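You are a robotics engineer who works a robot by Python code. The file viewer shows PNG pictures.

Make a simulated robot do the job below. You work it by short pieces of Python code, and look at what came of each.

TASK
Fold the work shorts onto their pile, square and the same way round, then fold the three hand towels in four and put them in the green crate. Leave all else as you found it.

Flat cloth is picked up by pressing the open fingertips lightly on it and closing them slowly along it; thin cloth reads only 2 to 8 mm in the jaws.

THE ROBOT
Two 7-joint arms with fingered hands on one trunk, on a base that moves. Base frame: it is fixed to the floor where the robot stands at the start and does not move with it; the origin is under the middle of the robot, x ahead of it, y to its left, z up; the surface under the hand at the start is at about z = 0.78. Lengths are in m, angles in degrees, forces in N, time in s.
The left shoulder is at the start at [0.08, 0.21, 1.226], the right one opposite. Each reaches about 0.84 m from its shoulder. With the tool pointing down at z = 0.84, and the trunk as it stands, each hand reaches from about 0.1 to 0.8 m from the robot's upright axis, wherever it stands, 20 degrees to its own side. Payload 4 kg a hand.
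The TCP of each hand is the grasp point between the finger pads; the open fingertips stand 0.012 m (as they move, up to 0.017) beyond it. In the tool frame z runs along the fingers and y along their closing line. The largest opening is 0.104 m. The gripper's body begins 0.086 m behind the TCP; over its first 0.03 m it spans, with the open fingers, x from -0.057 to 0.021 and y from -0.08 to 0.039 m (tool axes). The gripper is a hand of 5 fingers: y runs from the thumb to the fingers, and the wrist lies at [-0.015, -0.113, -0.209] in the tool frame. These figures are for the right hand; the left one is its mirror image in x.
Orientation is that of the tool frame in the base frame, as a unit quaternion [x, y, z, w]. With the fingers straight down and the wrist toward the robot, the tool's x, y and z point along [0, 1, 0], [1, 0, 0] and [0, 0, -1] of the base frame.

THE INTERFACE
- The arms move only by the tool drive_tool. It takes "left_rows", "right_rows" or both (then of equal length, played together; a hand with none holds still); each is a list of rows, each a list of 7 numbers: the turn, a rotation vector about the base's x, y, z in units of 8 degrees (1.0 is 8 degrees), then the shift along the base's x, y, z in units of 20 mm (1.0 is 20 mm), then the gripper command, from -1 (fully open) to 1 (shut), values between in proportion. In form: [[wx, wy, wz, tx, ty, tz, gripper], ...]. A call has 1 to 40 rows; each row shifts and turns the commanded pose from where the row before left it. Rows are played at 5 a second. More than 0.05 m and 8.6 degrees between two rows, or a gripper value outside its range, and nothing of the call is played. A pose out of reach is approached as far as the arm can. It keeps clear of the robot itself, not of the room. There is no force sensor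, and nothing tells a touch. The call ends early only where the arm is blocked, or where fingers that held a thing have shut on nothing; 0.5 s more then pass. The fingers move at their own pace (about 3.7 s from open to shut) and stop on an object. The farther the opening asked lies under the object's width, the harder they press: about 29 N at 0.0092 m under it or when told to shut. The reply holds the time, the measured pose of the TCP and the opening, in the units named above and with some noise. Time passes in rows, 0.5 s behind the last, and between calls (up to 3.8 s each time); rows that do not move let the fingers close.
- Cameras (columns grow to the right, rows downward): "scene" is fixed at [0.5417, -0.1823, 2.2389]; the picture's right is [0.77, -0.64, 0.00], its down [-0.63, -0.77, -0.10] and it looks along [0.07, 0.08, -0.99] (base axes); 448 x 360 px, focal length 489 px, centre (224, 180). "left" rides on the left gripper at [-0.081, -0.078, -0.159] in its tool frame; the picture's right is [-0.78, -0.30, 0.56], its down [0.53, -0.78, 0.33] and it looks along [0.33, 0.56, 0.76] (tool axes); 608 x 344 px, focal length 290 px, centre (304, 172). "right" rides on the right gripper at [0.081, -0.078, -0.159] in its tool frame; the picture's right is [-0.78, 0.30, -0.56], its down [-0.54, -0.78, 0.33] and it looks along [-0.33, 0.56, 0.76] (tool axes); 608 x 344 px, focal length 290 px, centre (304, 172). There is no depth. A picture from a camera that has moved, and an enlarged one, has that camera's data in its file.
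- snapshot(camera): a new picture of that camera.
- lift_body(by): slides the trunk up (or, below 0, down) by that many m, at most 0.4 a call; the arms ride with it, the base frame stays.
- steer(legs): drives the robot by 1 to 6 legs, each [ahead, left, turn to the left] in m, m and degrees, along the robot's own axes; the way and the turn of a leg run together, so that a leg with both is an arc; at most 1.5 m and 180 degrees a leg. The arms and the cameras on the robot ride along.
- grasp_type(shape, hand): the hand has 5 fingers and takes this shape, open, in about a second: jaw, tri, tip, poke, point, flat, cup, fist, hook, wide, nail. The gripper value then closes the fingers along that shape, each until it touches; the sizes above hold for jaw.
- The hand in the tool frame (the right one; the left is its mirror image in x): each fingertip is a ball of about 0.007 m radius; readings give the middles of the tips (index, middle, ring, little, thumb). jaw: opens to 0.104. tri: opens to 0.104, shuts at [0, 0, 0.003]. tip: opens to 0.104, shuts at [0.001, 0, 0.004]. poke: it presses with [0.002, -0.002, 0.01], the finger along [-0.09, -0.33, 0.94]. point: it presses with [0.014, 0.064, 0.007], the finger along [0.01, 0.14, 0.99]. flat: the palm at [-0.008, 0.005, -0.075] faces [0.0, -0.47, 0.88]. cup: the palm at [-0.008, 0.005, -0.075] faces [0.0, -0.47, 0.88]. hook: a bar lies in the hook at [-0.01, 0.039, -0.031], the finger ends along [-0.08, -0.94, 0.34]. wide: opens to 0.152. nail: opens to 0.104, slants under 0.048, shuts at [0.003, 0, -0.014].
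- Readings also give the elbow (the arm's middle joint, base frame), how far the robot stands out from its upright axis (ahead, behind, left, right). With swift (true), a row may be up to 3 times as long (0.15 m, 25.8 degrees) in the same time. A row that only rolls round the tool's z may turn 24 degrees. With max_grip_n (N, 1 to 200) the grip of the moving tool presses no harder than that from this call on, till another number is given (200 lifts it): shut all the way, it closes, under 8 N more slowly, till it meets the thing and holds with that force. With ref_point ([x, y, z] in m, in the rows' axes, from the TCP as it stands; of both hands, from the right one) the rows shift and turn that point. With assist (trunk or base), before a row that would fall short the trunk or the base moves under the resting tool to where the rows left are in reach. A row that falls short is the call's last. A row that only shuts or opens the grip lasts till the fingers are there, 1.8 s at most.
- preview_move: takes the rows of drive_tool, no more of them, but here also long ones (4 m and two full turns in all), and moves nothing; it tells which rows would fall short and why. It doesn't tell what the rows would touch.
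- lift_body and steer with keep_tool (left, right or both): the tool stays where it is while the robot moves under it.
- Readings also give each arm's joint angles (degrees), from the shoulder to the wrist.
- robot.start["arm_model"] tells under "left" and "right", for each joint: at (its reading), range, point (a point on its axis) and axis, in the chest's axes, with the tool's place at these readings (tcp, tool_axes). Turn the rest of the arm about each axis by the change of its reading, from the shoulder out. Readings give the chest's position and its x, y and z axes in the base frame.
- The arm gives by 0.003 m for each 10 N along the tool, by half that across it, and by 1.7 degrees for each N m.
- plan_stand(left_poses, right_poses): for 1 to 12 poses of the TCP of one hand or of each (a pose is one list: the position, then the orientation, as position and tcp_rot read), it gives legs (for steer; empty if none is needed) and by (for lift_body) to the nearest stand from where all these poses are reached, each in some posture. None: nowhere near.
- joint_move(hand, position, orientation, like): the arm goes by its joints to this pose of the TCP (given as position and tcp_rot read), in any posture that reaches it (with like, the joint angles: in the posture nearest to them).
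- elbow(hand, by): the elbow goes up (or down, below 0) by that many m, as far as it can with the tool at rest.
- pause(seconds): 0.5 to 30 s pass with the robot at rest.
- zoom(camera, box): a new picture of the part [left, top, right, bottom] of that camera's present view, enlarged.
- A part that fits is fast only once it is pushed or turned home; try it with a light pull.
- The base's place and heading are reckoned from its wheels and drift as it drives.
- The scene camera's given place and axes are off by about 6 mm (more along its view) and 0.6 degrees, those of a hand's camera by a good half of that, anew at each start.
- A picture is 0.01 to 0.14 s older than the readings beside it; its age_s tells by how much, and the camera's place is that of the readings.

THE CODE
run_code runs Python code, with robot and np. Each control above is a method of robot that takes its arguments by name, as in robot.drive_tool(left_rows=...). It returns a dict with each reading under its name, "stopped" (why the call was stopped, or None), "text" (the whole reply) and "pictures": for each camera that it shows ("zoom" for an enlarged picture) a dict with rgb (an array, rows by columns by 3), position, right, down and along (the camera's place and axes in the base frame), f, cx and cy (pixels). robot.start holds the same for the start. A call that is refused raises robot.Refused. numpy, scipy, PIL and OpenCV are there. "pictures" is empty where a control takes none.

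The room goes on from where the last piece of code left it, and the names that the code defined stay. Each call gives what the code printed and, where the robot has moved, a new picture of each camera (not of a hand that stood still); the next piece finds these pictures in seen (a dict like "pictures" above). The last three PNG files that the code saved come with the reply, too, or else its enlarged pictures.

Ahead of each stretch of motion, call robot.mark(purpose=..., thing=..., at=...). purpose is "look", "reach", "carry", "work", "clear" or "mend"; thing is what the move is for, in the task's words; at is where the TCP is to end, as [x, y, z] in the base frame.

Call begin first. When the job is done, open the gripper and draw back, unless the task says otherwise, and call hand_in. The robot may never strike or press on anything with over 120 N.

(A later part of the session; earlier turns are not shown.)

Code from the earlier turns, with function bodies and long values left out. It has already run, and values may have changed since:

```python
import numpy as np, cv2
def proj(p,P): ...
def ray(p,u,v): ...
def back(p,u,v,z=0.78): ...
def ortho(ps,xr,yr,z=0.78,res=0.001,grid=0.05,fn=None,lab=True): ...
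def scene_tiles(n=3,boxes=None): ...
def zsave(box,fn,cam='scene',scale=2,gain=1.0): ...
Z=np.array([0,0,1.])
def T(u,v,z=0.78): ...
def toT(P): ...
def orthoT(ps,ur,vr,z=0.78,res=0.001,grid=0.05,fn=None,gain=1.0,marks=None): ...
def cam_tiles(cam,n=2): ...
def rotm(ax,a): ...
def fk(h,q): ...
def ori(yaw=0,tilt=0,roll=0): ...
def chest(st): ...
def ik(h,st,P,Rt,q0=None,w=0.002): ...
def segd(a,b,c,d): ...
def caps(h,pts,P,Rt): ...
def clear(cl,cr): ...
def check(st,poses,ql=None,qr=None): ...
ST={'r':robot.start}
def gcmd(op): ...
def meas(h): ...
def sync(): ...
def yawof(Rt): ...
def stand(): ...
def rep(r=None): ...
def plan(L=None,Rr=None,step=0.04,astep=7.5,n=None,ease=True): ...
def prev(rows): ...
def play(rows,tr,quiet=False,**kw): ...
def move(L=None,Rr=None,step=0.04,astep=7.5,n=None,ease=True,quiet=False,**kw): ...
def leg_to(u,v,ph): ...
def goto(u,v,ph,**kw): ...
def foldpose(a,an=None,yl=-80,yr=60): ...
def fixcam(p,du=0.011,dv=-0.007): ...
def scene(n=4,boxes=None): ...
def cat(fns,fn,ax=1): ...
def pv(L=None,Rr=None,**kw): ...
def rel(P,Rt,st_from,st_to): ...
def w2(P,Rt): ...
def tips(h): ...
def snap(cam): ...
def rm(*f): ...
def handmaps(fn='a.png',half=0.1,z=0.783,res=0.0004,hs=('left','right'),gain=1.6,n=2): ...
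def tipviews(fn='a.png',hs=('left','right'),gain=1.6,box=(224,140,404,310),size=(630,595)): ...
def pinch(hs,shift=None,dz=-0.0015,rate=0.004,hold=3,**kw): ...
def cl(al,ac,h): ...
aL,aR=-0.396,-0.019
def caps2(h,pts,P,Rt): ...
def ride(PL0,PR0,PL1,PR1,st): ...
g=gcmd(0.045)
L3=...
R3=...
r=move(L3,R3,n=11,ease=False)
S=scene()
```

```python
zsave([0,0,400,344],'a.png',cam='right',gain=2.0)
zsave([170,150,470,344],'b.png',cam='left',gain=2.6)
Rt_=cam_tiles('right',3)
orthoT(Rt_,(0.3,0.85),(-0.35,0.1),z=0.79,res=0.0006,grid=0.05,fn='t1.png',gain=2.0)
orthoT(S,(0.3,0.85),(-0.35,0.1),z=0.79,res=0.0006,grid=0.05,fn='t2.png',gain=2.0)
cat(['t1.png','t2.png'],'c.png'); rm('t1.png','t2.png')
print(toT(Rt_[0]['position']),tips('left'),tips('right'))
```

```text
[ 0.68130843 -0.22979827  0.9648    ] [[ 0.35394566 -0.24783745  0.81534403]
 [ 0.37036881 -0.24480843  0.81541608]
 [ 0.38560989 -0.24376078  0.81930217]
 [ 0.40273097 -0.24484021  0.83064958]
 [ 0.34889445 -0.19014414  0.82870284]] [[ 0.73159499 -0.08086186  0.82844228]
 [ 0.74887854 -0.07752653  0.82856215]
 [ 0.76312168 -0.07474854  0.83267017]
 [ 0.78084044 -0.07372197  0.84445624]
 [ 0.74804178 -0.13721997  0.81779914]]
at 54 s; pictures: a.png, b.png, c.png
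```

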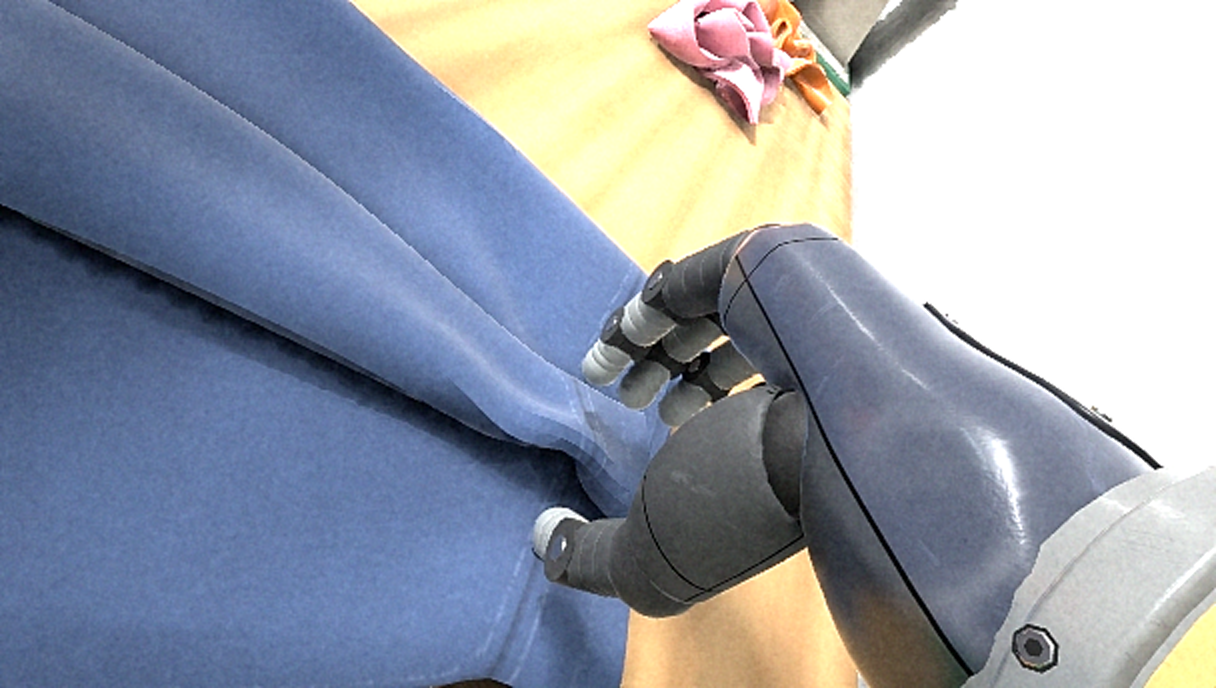

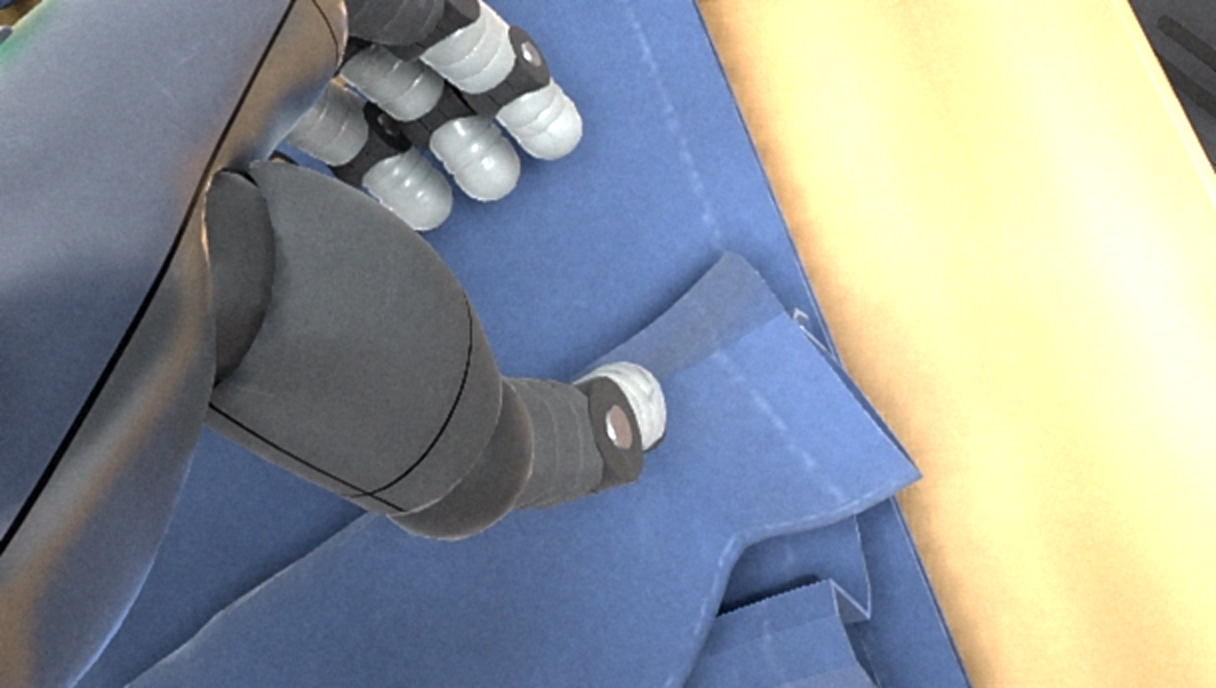

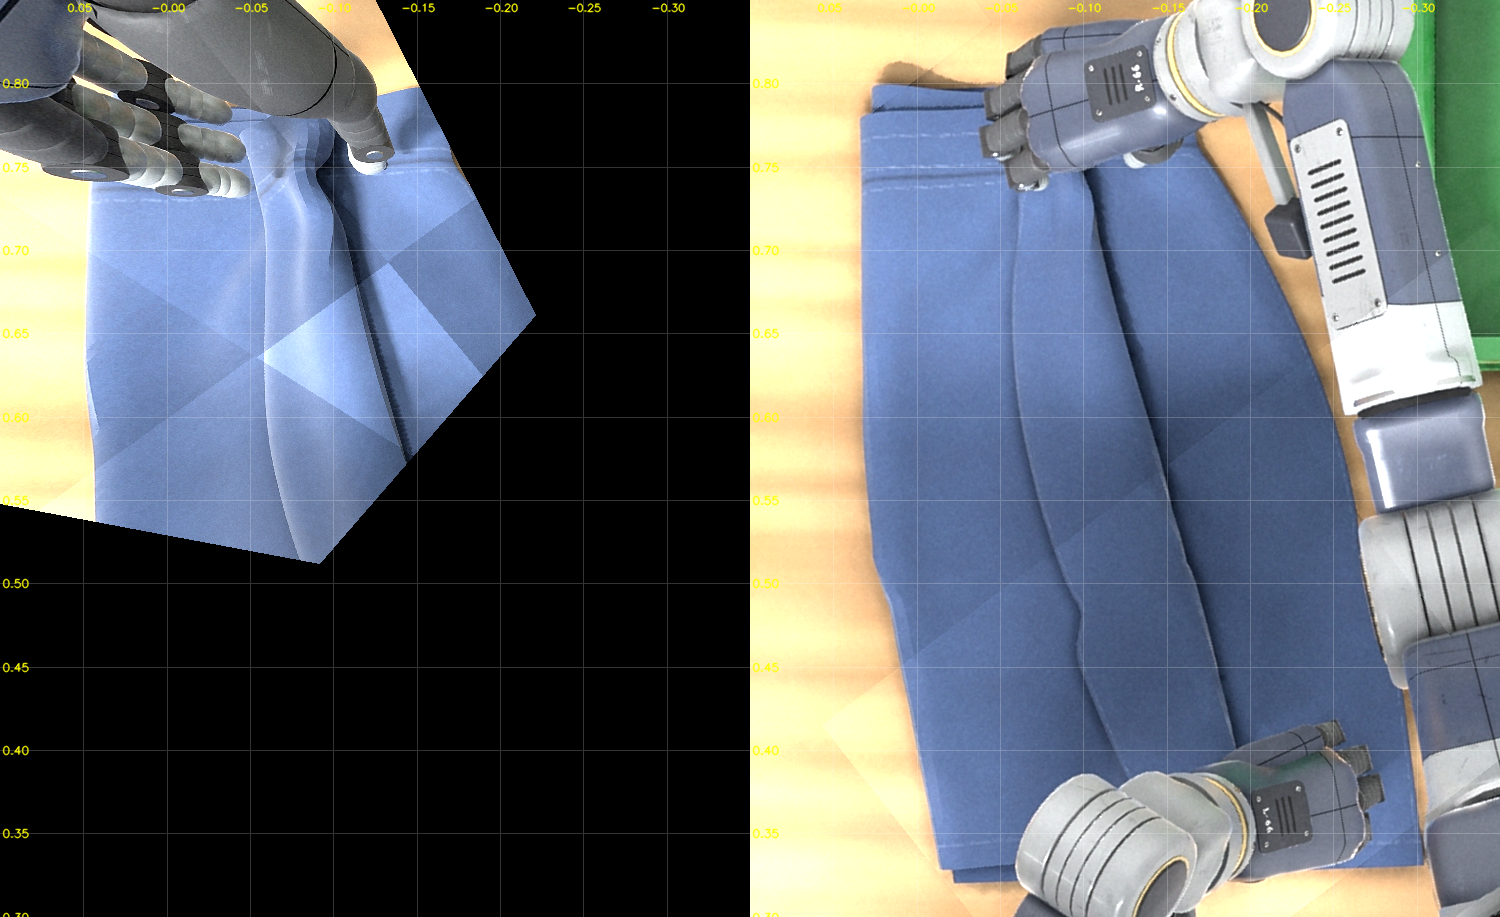

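```python
def tipvec(h,op,which='fingers'):
    sx=1 if h=='right' else -1
    y=op/2+0.007
    return np.array([-0.0025*sx,y,0.004]) if which=='fingers' else np.array([0,-y,0.003])
def attip(h,Pt,Q,op,which='fingers'): return Pt-Q@tipvec(h,op,which)
op=0.07; g=gcmd(op); Qb=ori(95,-15)
Rw=[(T(0.66,-0.10,0.85),ori(97,0),g),(attip('right',T(0.53,-0.055,0.82),Qb,op),Qb,g),(attip('right',T(0.525,-0.062,0.7945),Qb,op),Qb,g)]
Lw=[(T(0.35,-0.10,0.875),ori(-70,5),None),(T(0.36,0.06,0.89),ori(-45,10),None),(T(0.39,0.13,0.89),ori(-30,10),None)]
Rb=[(attip('right',T(0.55,-0.235,0.7945),Qb,op),Qb,g),(attip('right',T(0.553,-0.262,0.82),Qb,op),Qb,g)]
r=pv(Lw+[(None,)]*2,Rw+Rb)
q=ST['r']; ql,qr=check(stand(),[(a[0],a[1],b[0],b[1]) for a,b in zip(Lw+[Lw[-1]]*2,Rw+Rb)],np.array(q['left_joint angles']),np.array(q['right_joint angles']))
```

```text
17 rows: every row is in reach
L [  50.  -26.  -56.  125.   22. -110.  -84.] 0.000 0 elb [ 0.08 -0.11  0.96] | R [  6.  29.  -5.  77.  38. -94. -67.] 0.000 0 elb [ 0.43 -0.32  0.96] clr 0.161
L [  70.  -10.  -41.  122.   45. -115.  -79.] 0.000 0 elb [ 0.12 -0.05  0.93] | R [ -5.  15. -14.  98.  21. -98. -46.] 0.000 0 elb [ 0.36 -0.34  0.93] clr 0.154
L [  71.    0.  -40.  116.   49. -104.  -67.] 0.000 0 elb [0.12 0.   0.93] | R [ -4.  11. -14.  97.  20. -94. -48.] 0.000 0 elb [ 0.34 -0.35  0.93] clr 0.186
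L [  71.    0.  -40.  116.   49. -104.  -67.] 0.000 0 elb [0.12 0.   0.93] | R [  14.    1.    3.  107.   23. -106.  -81.] 0.000 0 elb [ 0.29 -0.36  0.93] clr 0.307
L [  71.    0.  -40.  116.   49. -104.  -67.] 0.000 0 elb [0.12 0.   0.93] | R [  17.    4.    6.  110.   24. -113.  -84.] 0.000 0 elb [ 0.31 -0.36  0.93] clr 0.310
at 54 s; pictures: scene
```

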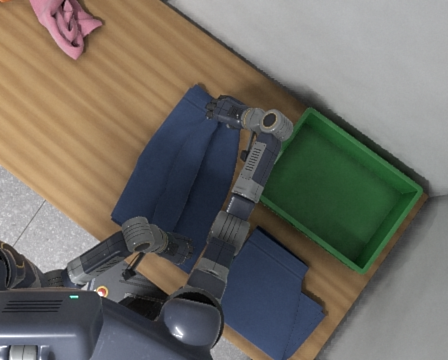

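```python
robot.mark(purpose='work',thing='work shorts',at=toT(Rb[0][0]).tolist() and Rb[0][0].tolist())
Lw=[(T(0.36,-0.10,0.875),ori(-70,5),None),(T(0.39,0.06,0.89),ori(-45,10),None),(T(0.42,0.13,0.89),ori(-30,10),None)]
r=move(Lw,Rw,step=[0.035,0.03,0.012],quiet=True)
r=move(Rr=[(attip('right',T(0.538,-0.155,0.7945),Qb,op),Qb,g)],step=0.018)
print(tips('right'))
S=scene()
orthoT(S,(0.2,0.9),(-0.5,0.4),res=0.0008,grid=0.05,fn='a.png',gain=1.5)
```

```text
t=61.2 stopped=None stand=[ 0.149 -0.205 24.8    1.227]
  left T [0.4203 0.1295 0.8898] err [ 0.3 -0.5 -0.2] yaw -30 z [ 0.15 -0.09 -0.98] open 0.0439 q [54, 3, -29, 113, 49, -100, -63] elb [0.13 0.02 0.93]
  right T [ 0.5394 -0.1949  0.8093] err [ 0.5 -0.3  0.1] yaw 95 z [ 0.02 -0.25 -0.97] open 0.07 q [7, 3, -7, 106, 22, -100, -65] elb [ 0.3  -0.37  0.93]
[[ 0.52992038 -0.15549877  0.79466948]
 [ 0.5471014  -0.15453284  0.79430953]
 [ 0.56331199 -0.15052531  0.7982978 ]
 [ 0.5782886  -0.14629504  0.81057568]
 [ 0.54372931 -0.23677849  0.81761922]]
at 61 s; pictures: scene, right, left, a.png
```

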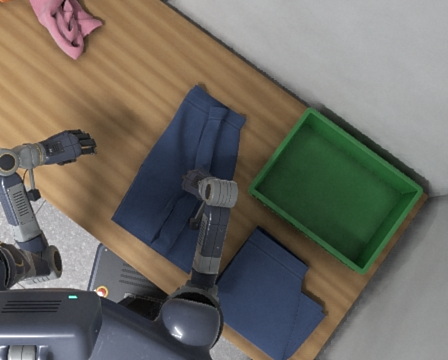

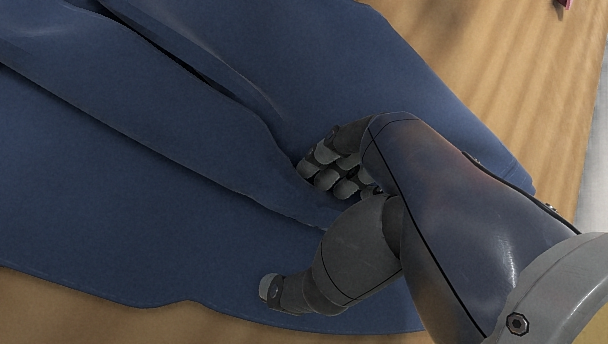

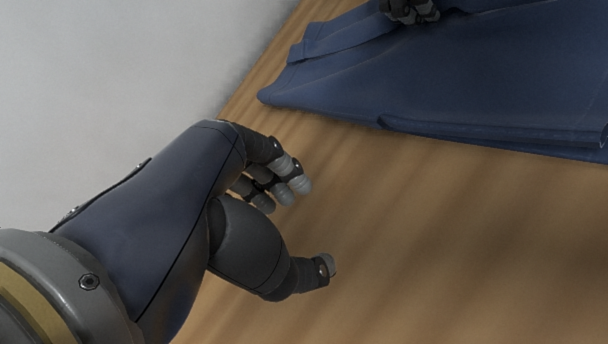

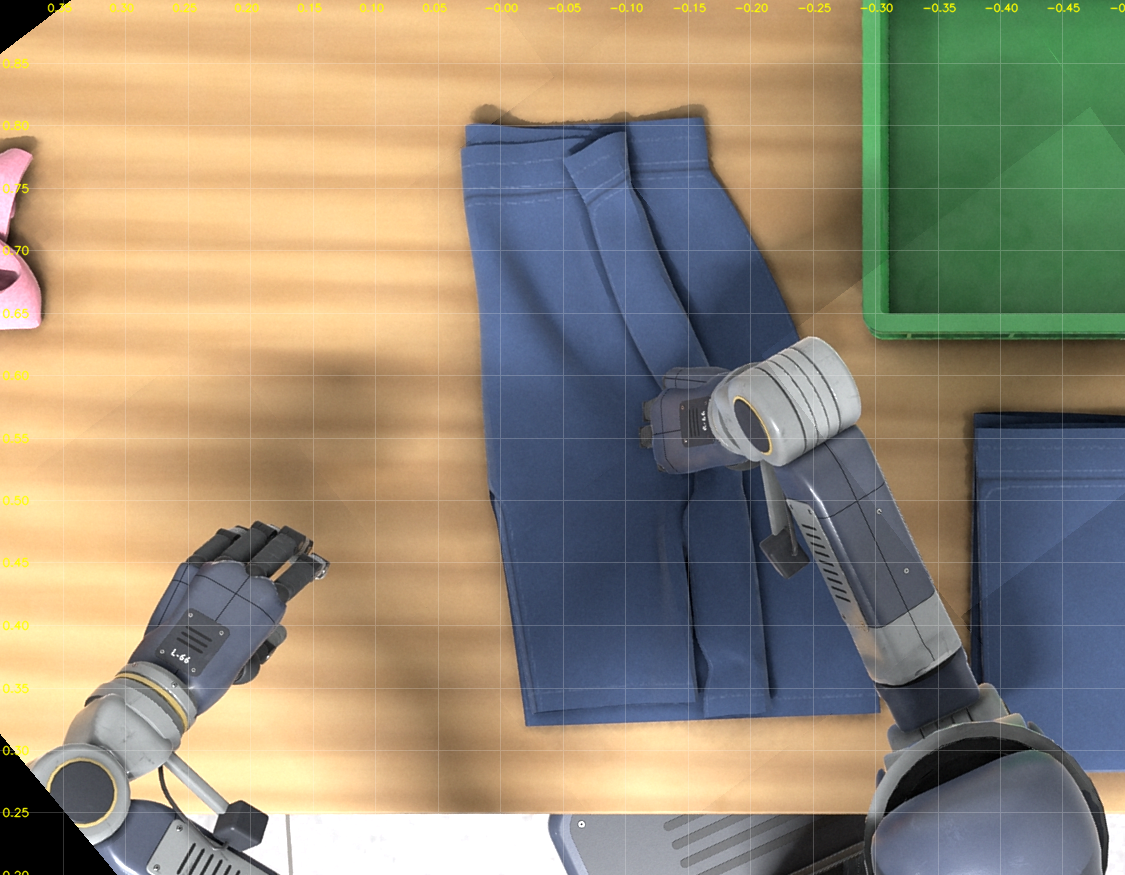

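```python
r=move(Rr=[(attip('right',T(0.540,-0.170,0.7975),Qb,op),Qb,g),(attip('right',T(0.548,-0.245,0.799),Qb,op),Qb,g),(attip('right',T(0.55,-0.272,0.822),Qb,op),Qb,g)],step=0.018)
S=scene()
orthoT(S,(0.2,0.9),(-0.5,0.4),res=0.0008,grid=0.05,fn='a.png',gain=1.5)
```

```text
t=63.5 stopped=None stand=[ 0.149 -0.205 24.8    1.227]
  left T [0.4203 0.1292 0.8899] err [ 0.3 -0.8 -0.1] yaw -30 z [ 0.15 -0.09 -0.98] open 0.0439 q [54, 3, -29, 113, 49, -100, -63] elb [0.13 0.02 0.93]
  right T [ 0.5516 -0.3125  0.8367] err [ 0.7 -0.9 -0. ] yaw 95 z [ 0.02 -0.25 -0.97] open 0.0694 q [20, 3, 6, 112, 24, -115, -86] elb [ 0.3  -0.36  0.93]
at 64 s; pictures: scene, right, a.png
```

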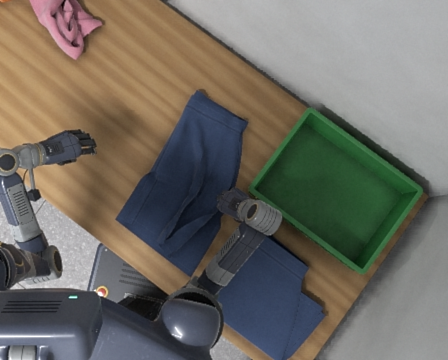

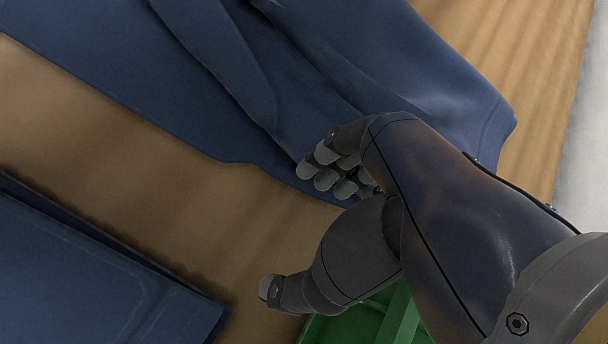

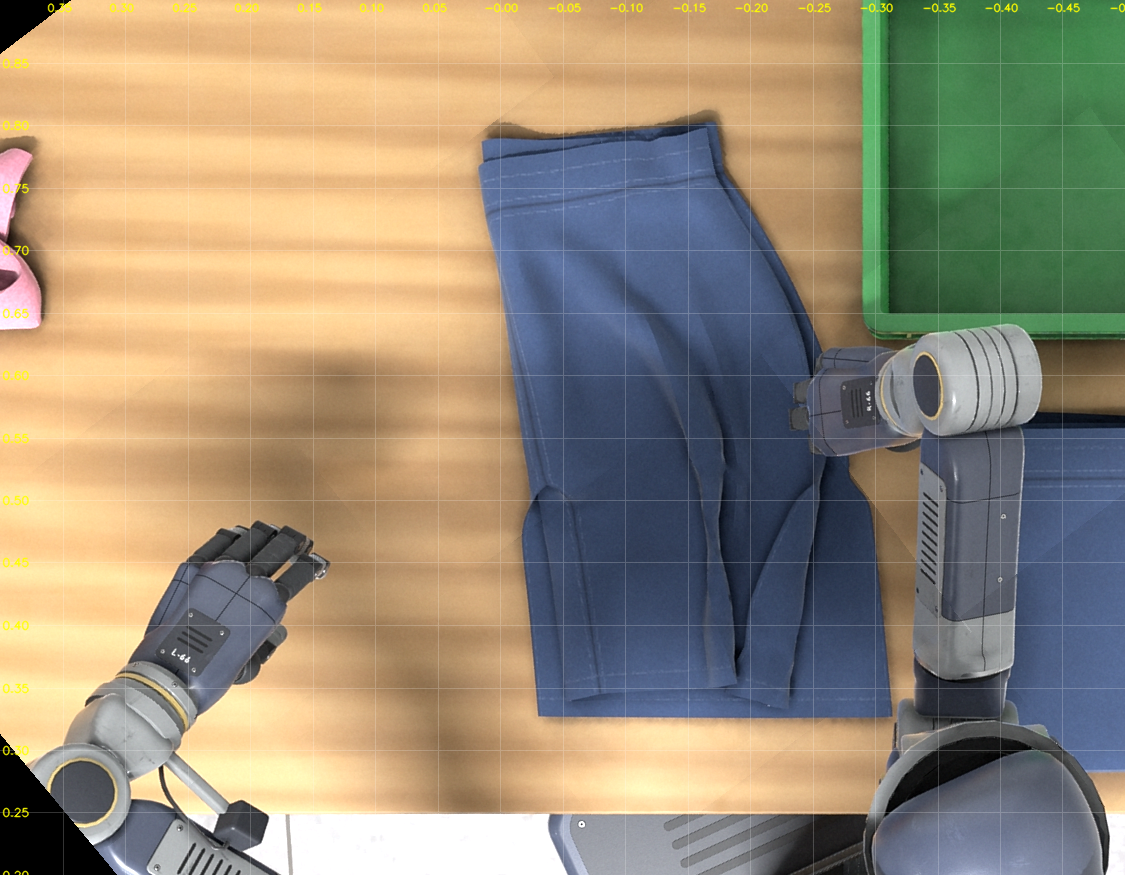

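```python
robot.mark(purpose='reach',thing='work shorts',at=T(0.45,-0.09,0.80).tolist())
r=goto(0.02,-0.15,2,keep_tool='right')
S=scene()
orthoT(S,(0.2,0.9),(-0.5,0.2),res=0.0007,grid=0.05,fn='a.png',gain=1.6)
```

```text
leg [ -0.113   0.084 -22.8  ]
t=67.4 stopped=None stand=[ 0.021 -0.148  2.1    1.227]
  left T [0.3994 0.0564 0.8898] err [0. 0. 0.] yaw -53 z [ 0.11 -0.14 -0.98] open 0.0439 q [54, 3, -29, 113, 49, -100, -63] elb [0.09 0.07 0.93]
  right T [ 0.552  -0.3098  0.8358] err [0. 0. 0.] yaw 95 z [ 0.02 -0.25 -0.97] open 0.0697 q [6, 39, -5, 64, 26, -104, -89] elb [ 0.28 -0.37  0.98]
at 67 s; pictures: scene, left, a.png
```

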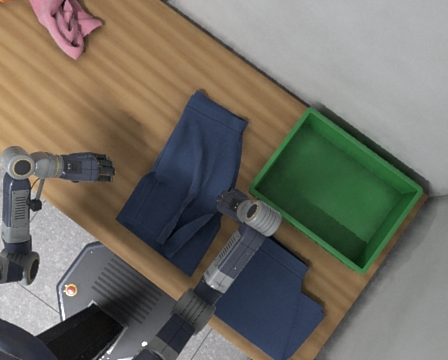

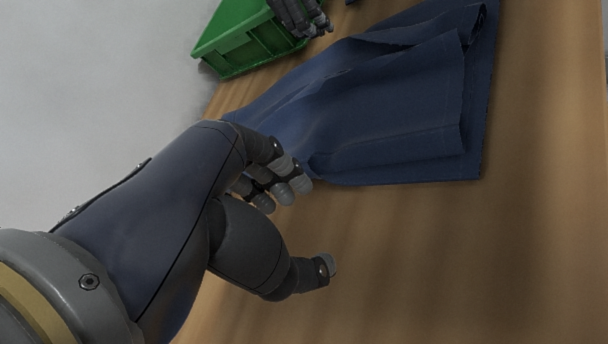

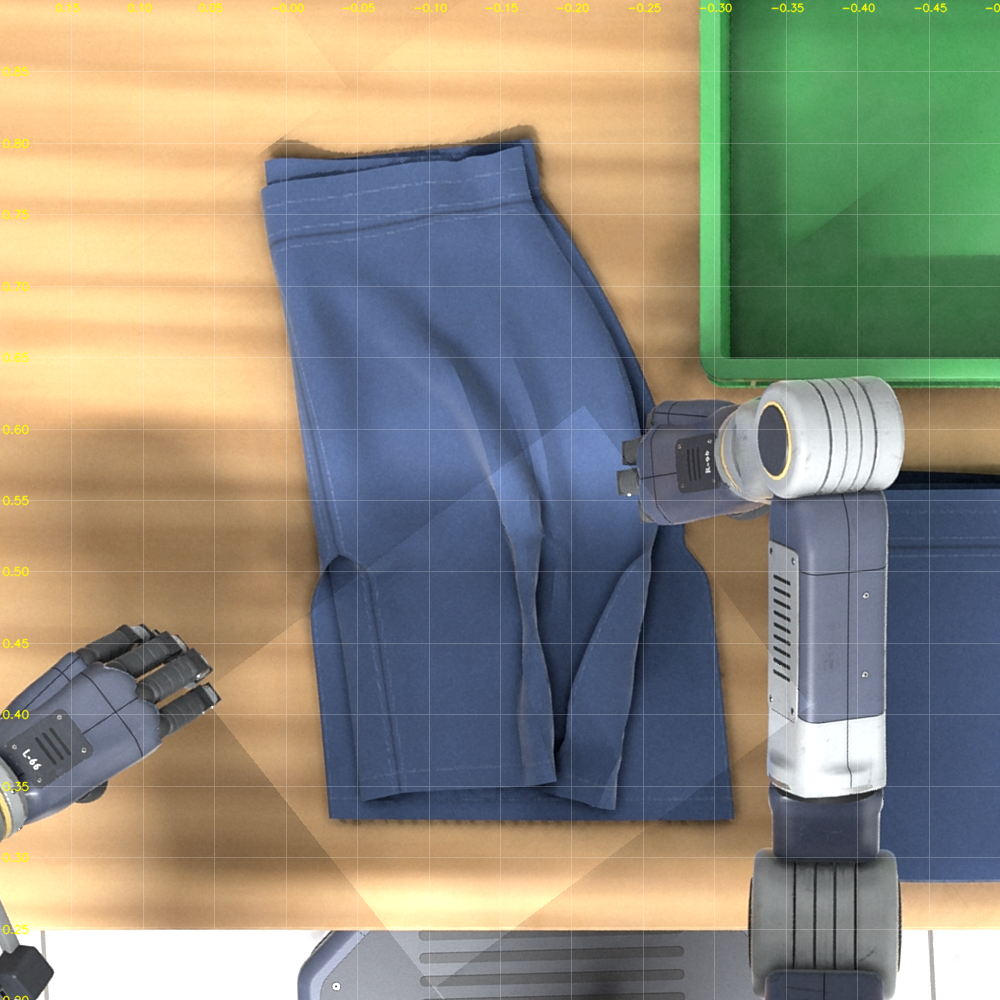

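```python
Lt=cam_tiles('left',2)
print('left cam: hem inner corner',toT(back(snap('left'),481,179,0.782)))
op=0.05; g=gcmd(op); QR=ori(80,-15); QL=ori(-65,-12)
Rw=[(attip('right',T(0.48,-0.28,0.83),QR,op),QR,g),(attip('right',T(0.43,-0.285,0.808),QR,op),QR,g),(attip('right',T(0.428,-0.285,0.7885),QR,op),QR,g)]
Lw=[(attip('left',T(0.44,-0.05,0.85),QL,op),ori(-62,-5),g),(attip('left',T(0.452,-0.088,0.815),QL,op),QL,g),(attip('left',T(0.452,-0.088,0.7915),QL,op),QL,g)]
r=pv(Lw,Rw)
q=ST['r']; ql,qr=check(stand(),[(a[0],a[1],b[0],b[1]) for a,b in zip(Lw,Rw)],np.array(q['left_joint angles']),np.array(q['right_joint angles']))
```

```text
left cam: hem inner corner [ 0.32764664 -0.03447335  0.782     ]
7 rows: every row is in reach
L [ 34.  15. -41. 104.  36. -94. -46.] 0.000 0 elb [0.13 0.11 0.93] | R [   5.   23.   -2.   89.   24. -107.  -73.] 0.000 0 elb [ 0.21 -0.36  0.94] clr 0.210
L [ 24.  20. -45.  94.  32. -89. -40.] 0.000 0 elb [0.17 0.12 0.94] | R [   6.   13.   -2.   97.   23. -106.  -75.] 0.000 0 elb [ 0.15 -0.36  0.93] clr 0.167
L [ 25.  18. -46.  92.  30. -86. -42.] 0.000 0 elb [0.16 0.11 0.94] | R [   6.   11.   -2.   95.   23. -102.  -77.] 0.000 0 elb [ 0.14 -0.36  0.93] clr 0.167
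at 67 s; pictures: scene, 369_zoom.png, 370_zoom.png, 371_zoom.png
```

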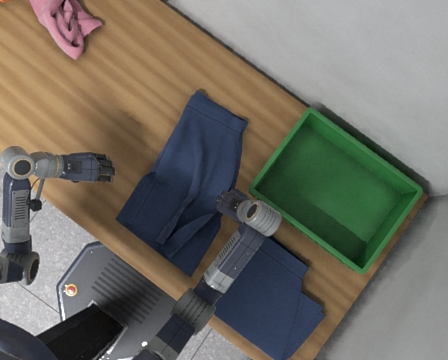

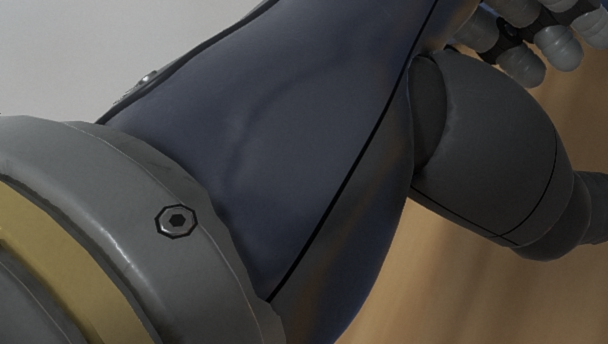

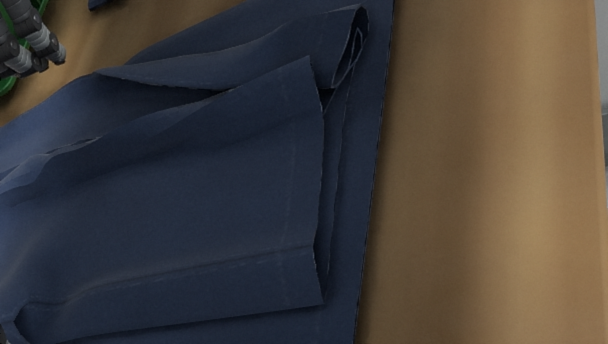

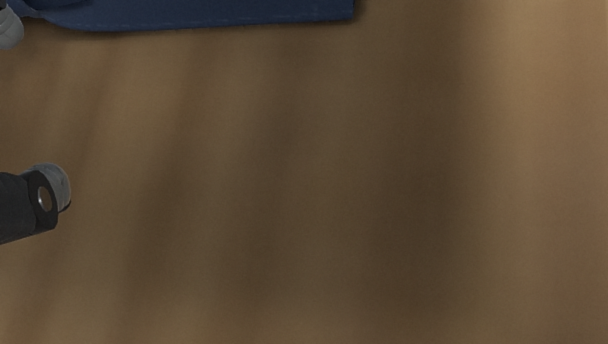

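```python
robot.mark(purpose='mend',thing='work shorts',at=attip('left',T(0.45,-0.036,0.7915),QL,op).tolist())
r=move(Lw,Rw,step=[0.035,0.025,0.01],quiet=True)
r=move(L=[(attip('left',T(0.448,-0.038,0.7915),QL,op),QL,g)],step=0.012)
print(tips('left'),tips('right'))
S=scene()
orthoT(S,(0.2,0.9),(-0.5,0.2),res=0.0007,grid=0.05,fn='a.png',gain=1.6)
```

```text
t=71.8 stopped=None stand=[ 0.021 -0.148  2.1    1.227]
  left T [ 0.4327 -0.0121  0.8026] err [-0.1 -0.6  0.5] yaw -65 z [-0.09  0.18 -0.98] open 0.0496 q [33, 15, -44, 95, 31, -90, -52] elb [0.14 0.11 0.93]
  right T [ 0.4198 -0.3144  0.8017] err [-0.5 -0.4  1.1] yaw 80 z [-0.05 -0.25 -0.97] open 0.0496 q [7, 10, -2, 96, 23, -103, -77] elb [ 0.14 -0.36  0.93]
[[ 0.44071742 -0.04220458  0.79237846]
 [ 0.45637777 -0.03485292  0.79246122]
 [ 0.47142035 -0.02970334  0.79596587]
 [ 0.4880883  -0.02681583  0.80727699]
 [ 0.41857932  0.01798337  0.80590086]] [[ 0.4202331  -0.28424676  0.78920439]
 [ 0.4355682  -0.28712253  0.79005562]
 [ 0.45129171 -0.2878096   0.79341855]
 [ 0.46792841 -0.28626151  0.80484499]
 [ 0.41433271 -0.34635135  0.80786519]]
at 72 s; pictures: scene, right, left, a.png
```

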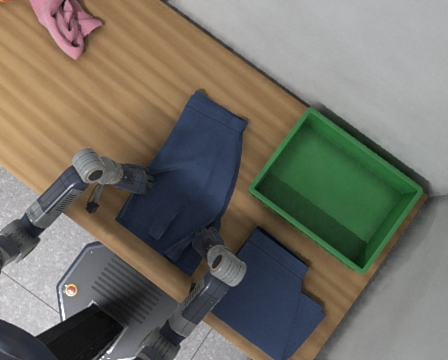

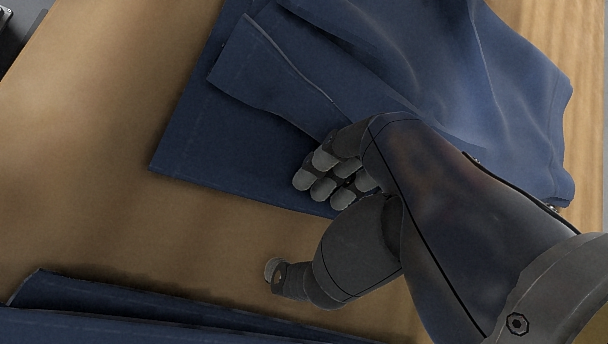

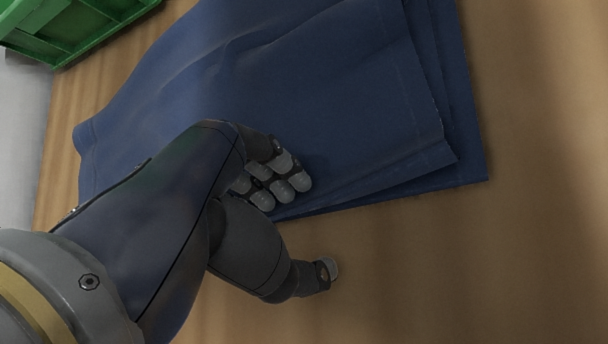

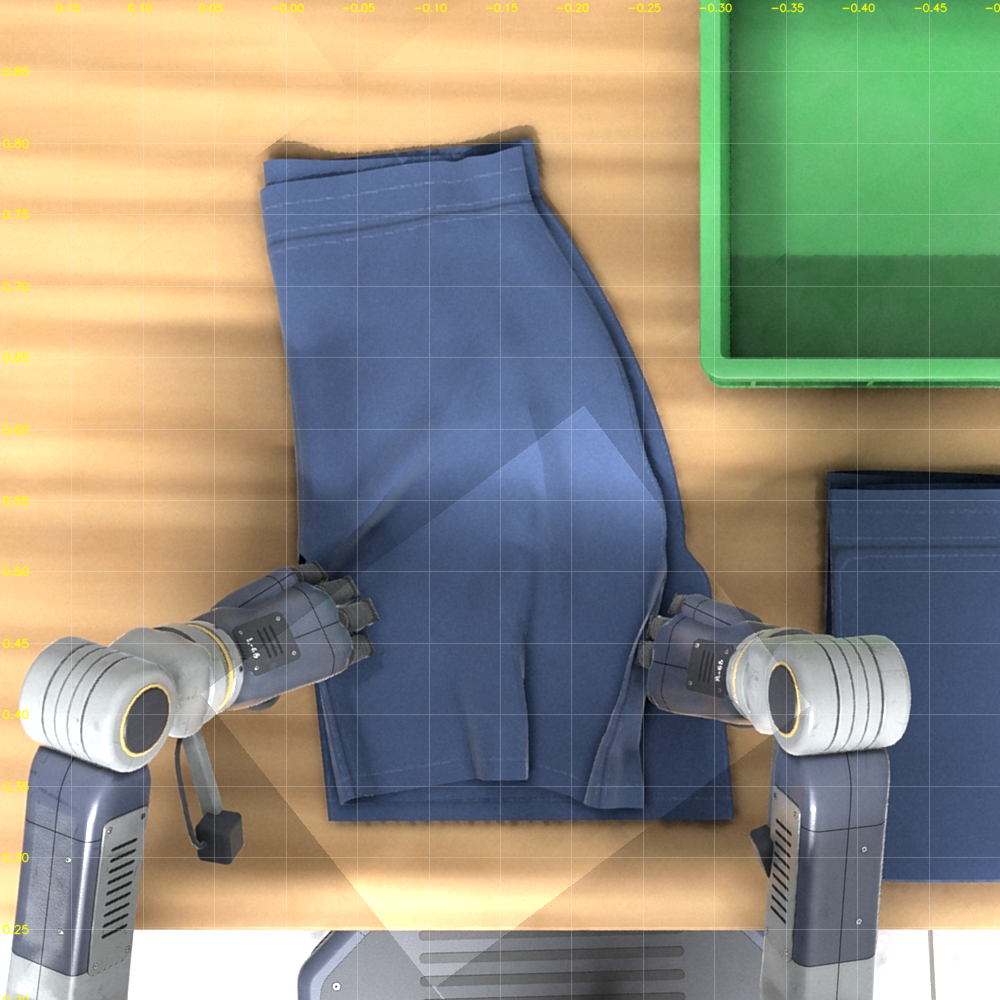

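```python
Rw=[(attip('right',T(0.415,-0.275,0.822),QR,op),QR,g),(attip('right',T(0.385,-0.205,0.826),QR,op),QR,g),(attip('right',T(0.376,-0.188,0.81),QR,op),QR,g),(attip('right',T(0.375,-0.19,0.7945),QR,op),QR,g)]
Rb=[(attip('right',T(0.373,-0.235,0.7945),QR,op),QR,g),(attip('right',T(0.372,-0.292,0.7945),QR,op),QR,g),(attip('right',T(0.385,-0.305,0.825),QR,op),QR,g)]
Lp=(attip('left',T(0.448,-0.038,0.7905),QL,op),QL,g)
r=pv([Lp]*7,Rw+Rb)
if 'every row' in r['text']:
    robot.mark(purpose='mend',thing='work shorts',at=Rb[1][0].tolist())
    r=move([Lp]*7,Rw+Rb,step=[0.025,0.03,0.02,0.012,0.015,0.015,0.02])
S=scene()
orthoT(S,(0.2,0.9),(-0.5,0.2),res=0.0007,grid=0.05,fn='a.png',gain=1.6)
```

```text
10 rows: every row is in reach
t=76.4 stopped=None stand=[ 0.021 -0.148  2.1    1.227]
  left T [ 0.4329 -0.0121  0.8024] err [ 0.1 -0.7  1.3] yaw -65 z [-0.08  0.18 -0.98] open 0.0486 q [33, 15, -44, 95, 31, -90, -52] elb [0.14 0.11 0.93]
  right T [ 0.3771 -0.3342  0.8375] err [-0.2 -0.2  0.4] yaw 80 z [-0.05 -0.26 -0.97] open 0.0496 q [8, 6, 2, 109, 24, -112, -78] elb [ 0.12 -0.36  0.93]
at 76 s; pictures: scene, right, a.png
```

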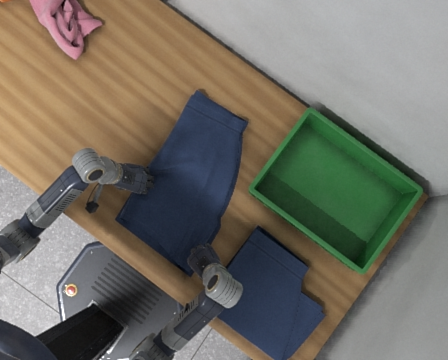

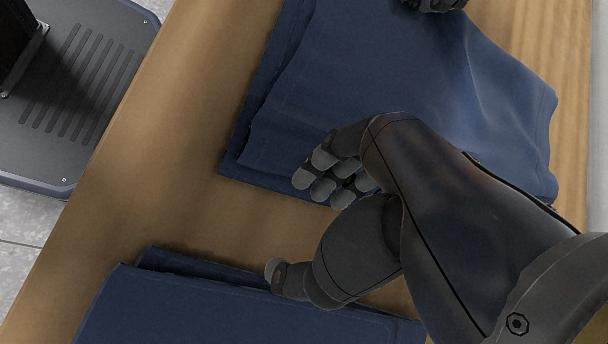

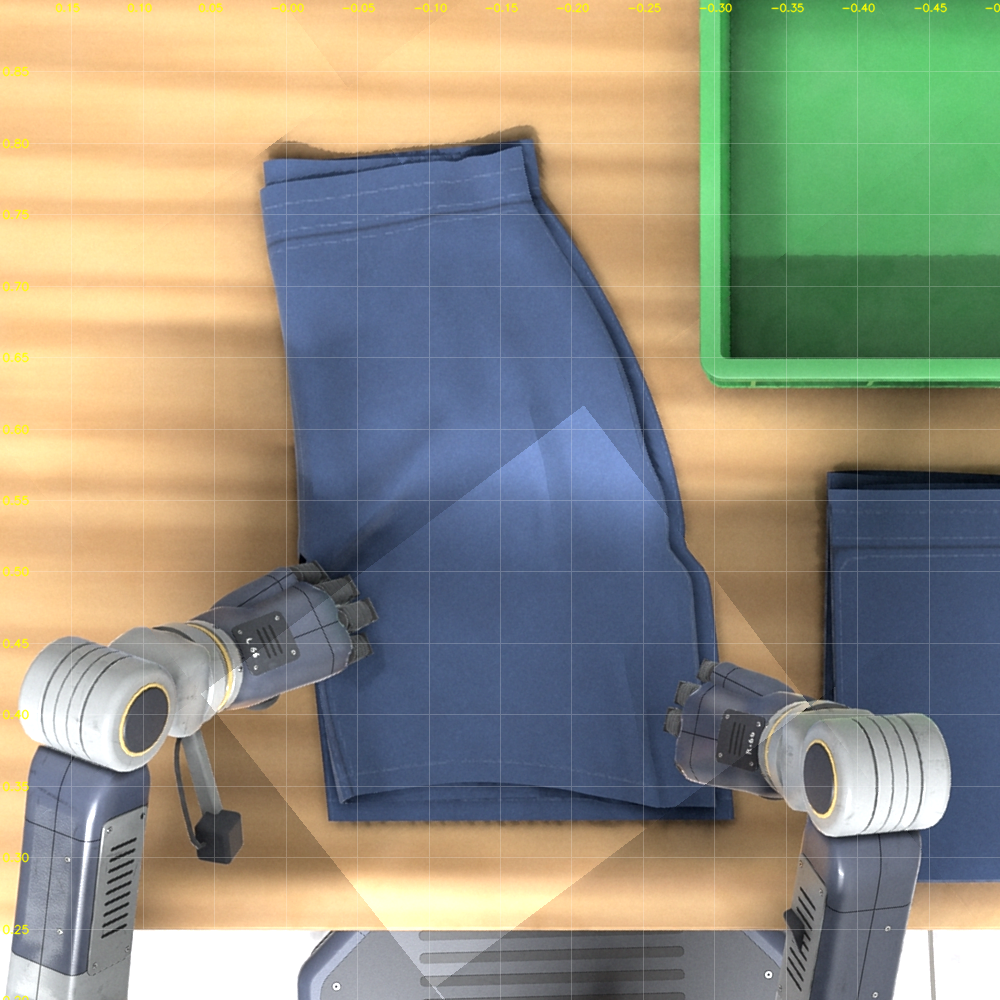

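```python
def tri(obs):
    A=np.zeros((3,3));b=np.zeros(3)
    for p,u,v in obs:
        d=ray(p,u,v); d/=np.linalg.norm(d); M=np.eye(3)-np.outer(d,d); A+=M; b+=M@p['position']
    X=np.linalg.solve(A,b)
    return toT(X),[round(float(np.linalg.norm(np.cross(X-p['position'],ray(p,u,v)/np.linalg.norm(ray(p,u,v))))),4) for p,u,v in obs]
Rt_=cam_tiles('right',3)
orthoT(S,(0.24,0.62),(-0.74,-0.32),z=0.81,res=0.0006,grid=0.02,fn='t1.png',gain=1.6)
orthoT(Rt_,(0.24,0.62),(-0.74,-0.32),z=0.81,res=0.0006,grid=0.02,fn='t2.png',gain=2.2)
cat(['t1.png','t2.png'],'a.png'); rm('t1.png','t2.png')
print(toT(Rt_[0]['position']))
```

```text
[ 0.29105653 -0.35405359  1.0102    ]
at 76 s; pictures: a.png
```

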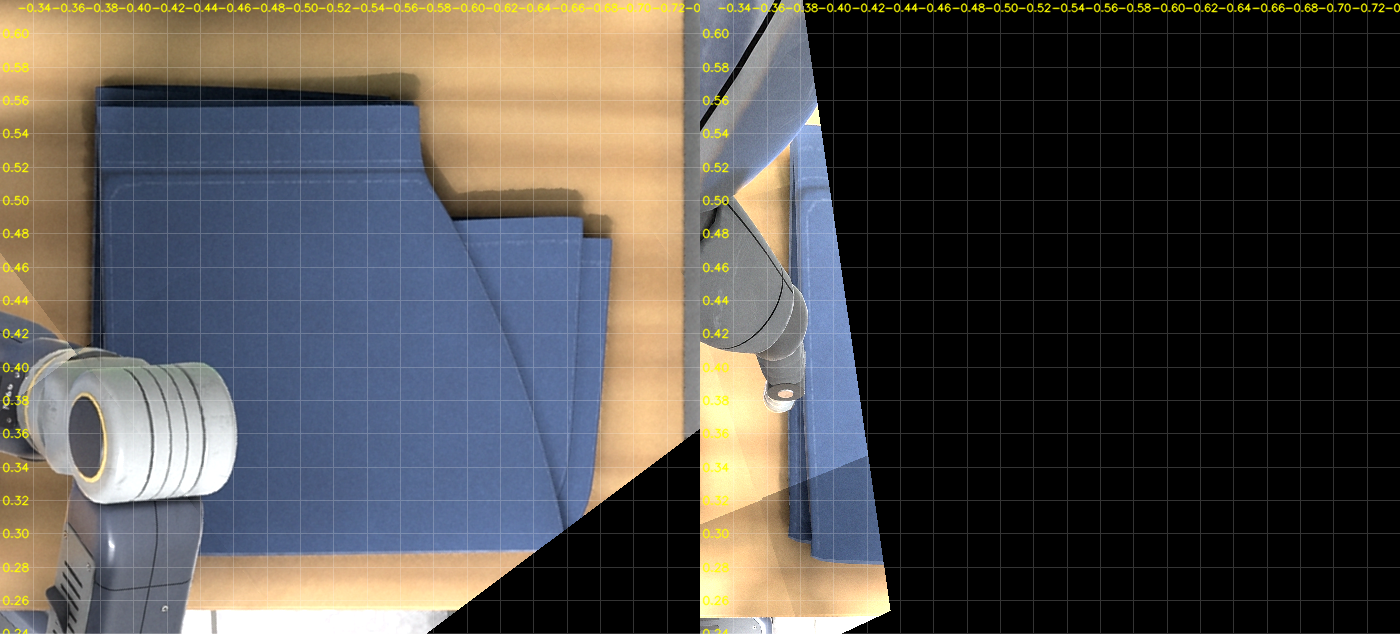

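```python
g60=gcmd(0.062); Qp=ori(4,1)
PLg=T(0.518,-0.042,0.7935); PRg=T(0.533,-0.247,0.7935)
Lw=[(T(0.44,-0.012,0.83),ori(-55,-8),None),(PLg+Z*0.035,Qp,g60),(PLg,Qp,g60)]
Rw=[(T(0.42,-0.31,0.852),ori(60,-8),None),(PRg+Z*0.035,Qp,g60),(PRg,Qp,g60)]
r=pv(Lw,Rw)
robot.mark(purpose='reach',thing='work shorts',at=PRg.tolist())
r=move(Lw,Rw,step=[0.025,0.035,0.012])
print(tips('left'),tips('right'))
S=scene()
orthoT(S,(0.2,0.9),(-0.5,0.2),res=0.0007,grid=0.05,fn='a.png',gain=1.6,marks=list(tips('left'))+list(tips('right')))
```

```text
14 rows: every row is in reach
t=79.9 stopped=None stand=[ 0.021 -0.148  2.1    1.227]
  left T [ 0.5183 -0.0429  0.7966] err [ 0.3 -0.9  3.1] yaw 4 z [ 0.03  0.   -1.  ] open 0.0615 q [17, 12, -44, 91, -11, -67, 32] elb [0.14 0.09 0.93]
  right T [ 0.5328 -0.2472  0.7956] err [-0.2 -0.2  2.1] yaw 4 z [ 0.02  0.   -1.  ] open 0.0612 q [-11, 9, -3, 92, -8, -63, 13] elb [ 0.14 -0.35  0.93]
[[ 0.55714844 -0.0464302   0.79424478]
 [ 0.5552012  -0.02962428  0.79372601]
 [ 0.55522343 -0.01268327  0.79786266]
 [ 0.55522239  0.00174899  0.80919623]
 [ 0.47859248 -0.04523303  0.79271575]] [[ 0.57031038 -0.23783674  0.79225969]
 [ 0.57202101 -0.25575953  0.79257152]
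 [ 0.57379183 -0.27117057  0.79568826]
 [ 0.57679354 -0.28668984  0.80783124]
 [ 0.49411995 -0.25054872  0.79232231]]
at 80 s; pictures: scene, right, left, a.png
```

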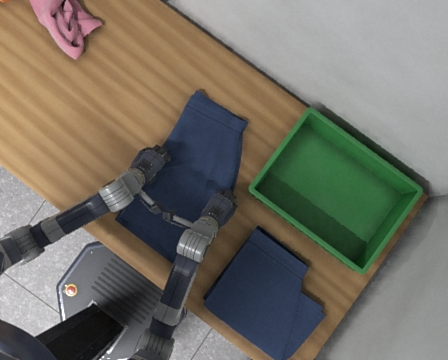

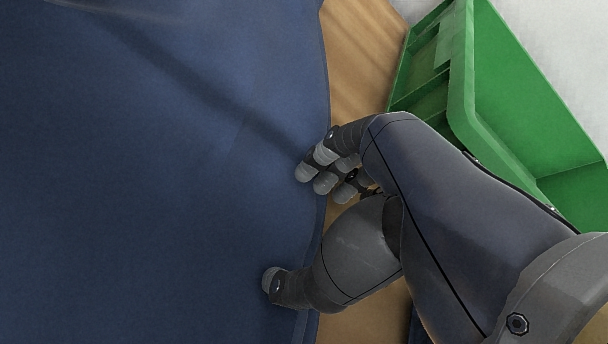

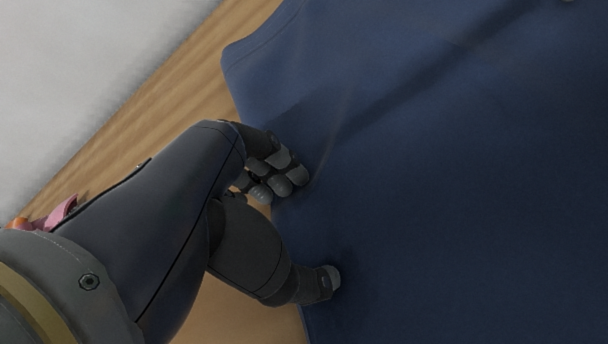

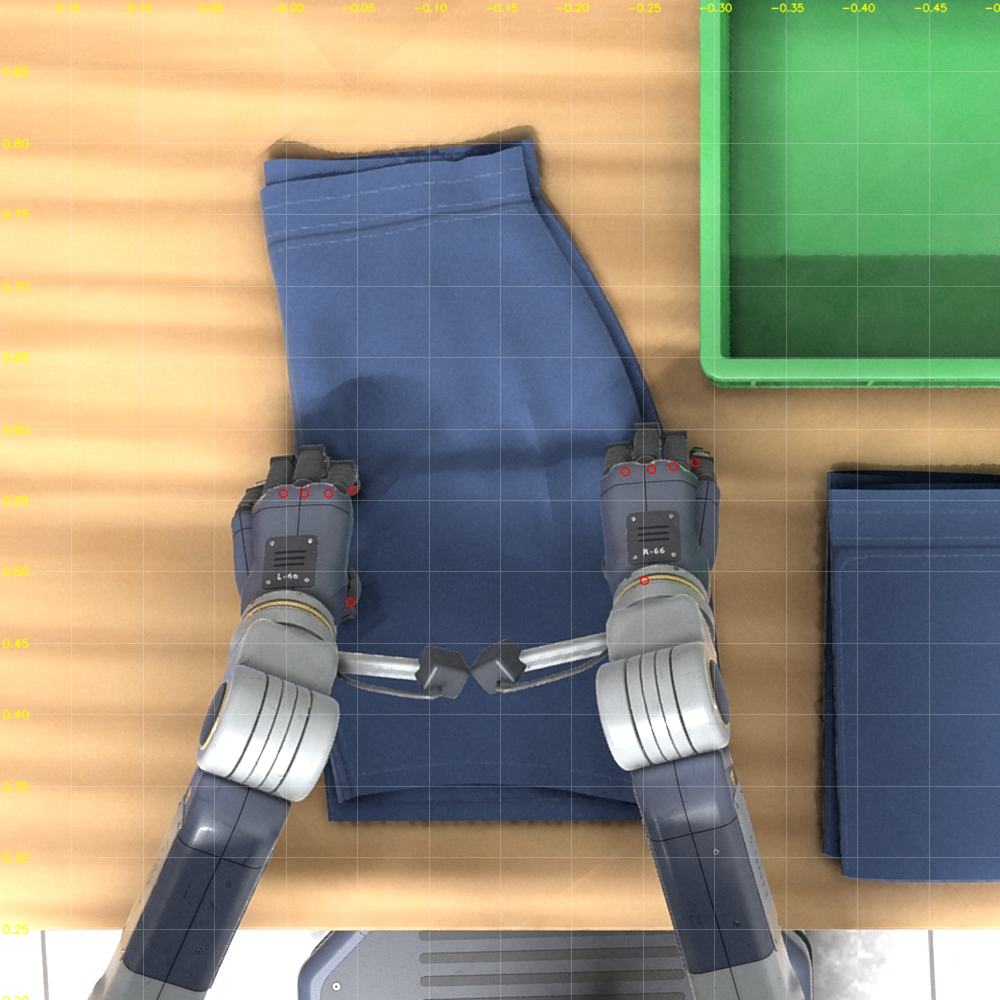

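```python
robot.mark(purpose='work',thing='work shorts',at=PRg.tolist())
r=pinch(['left','right'],dz=-0.001,max_grip_n=18)
tipviews(gain=2.0)
```

```text
t=86.5 stopped=None stand=[ 0.021 -0.148  2.1    1.227]
  left T [ 0.5186 -0.0427  0.7967] err [ 0.6 -0.7  4.2] yaw 4 z [ 0.03  0.   -1.  ] open 0.0126 q [17, 12, -44, 91, -11, -66, 32] elb [0.14 0.09 0.93]
  right T [ 0.5336 -0.2466  0.7954] err [0.6 0.4 2.9] yaw 4 z [ 0.02  0.   -1.  ] open 0.0122 q [-11, 9, -3, 91, -8, -63, 13] elb [ 0.14 -0.35  0.93]
at 86 s; pictures: scene, right, left, a.png
```

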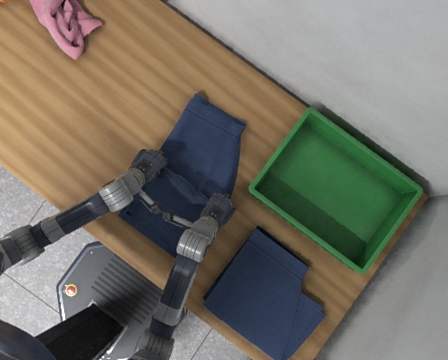

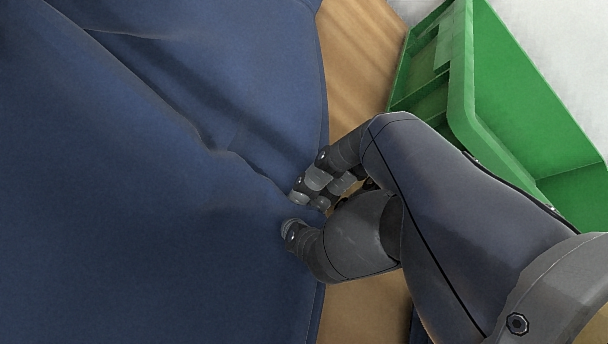

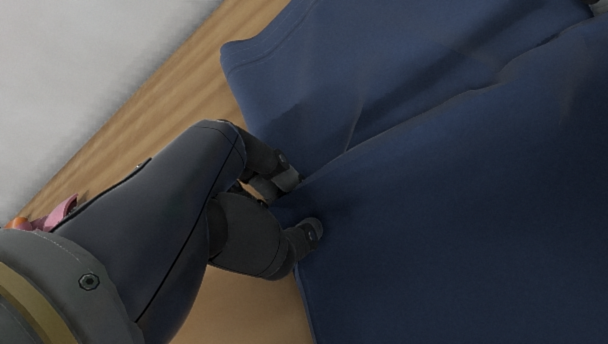

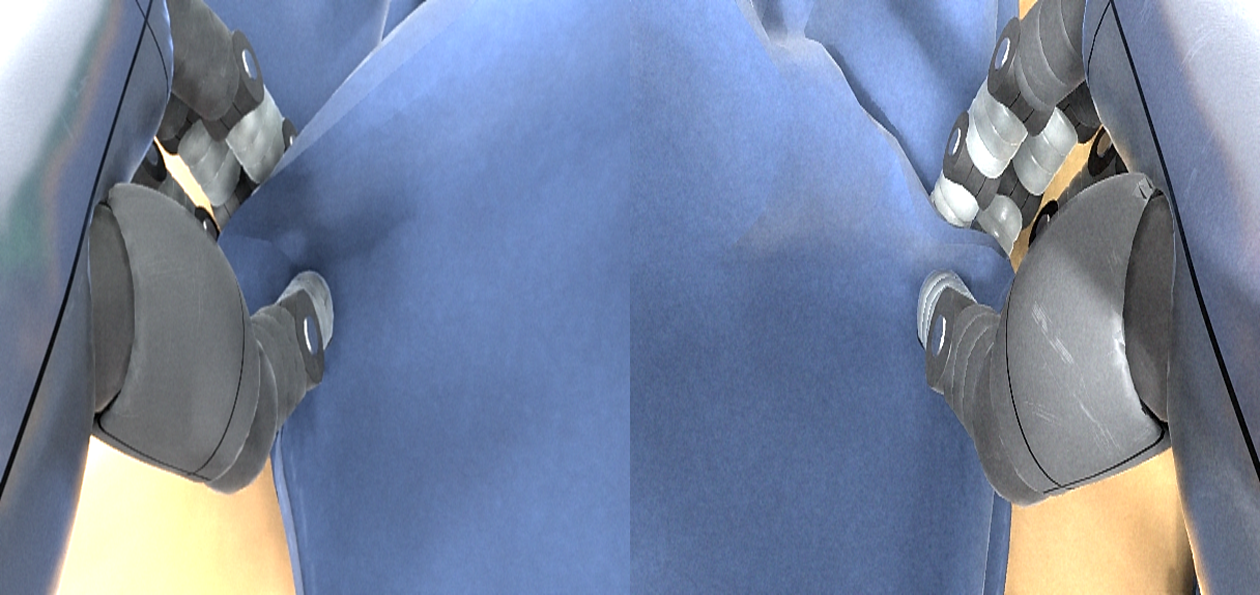

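```python
S=scene()
orthoT(S,(0.2,0.9),(-0.5,0.2),res=0.0007,grid=0.05,fn='a.png',gain=1.6)
x=robot.snapshot(camera='right'); print(x['text'])
tipviews('b.png',gain=1.8)
```

```text
taken
at 86 s; pictures: a.png, b.png
```

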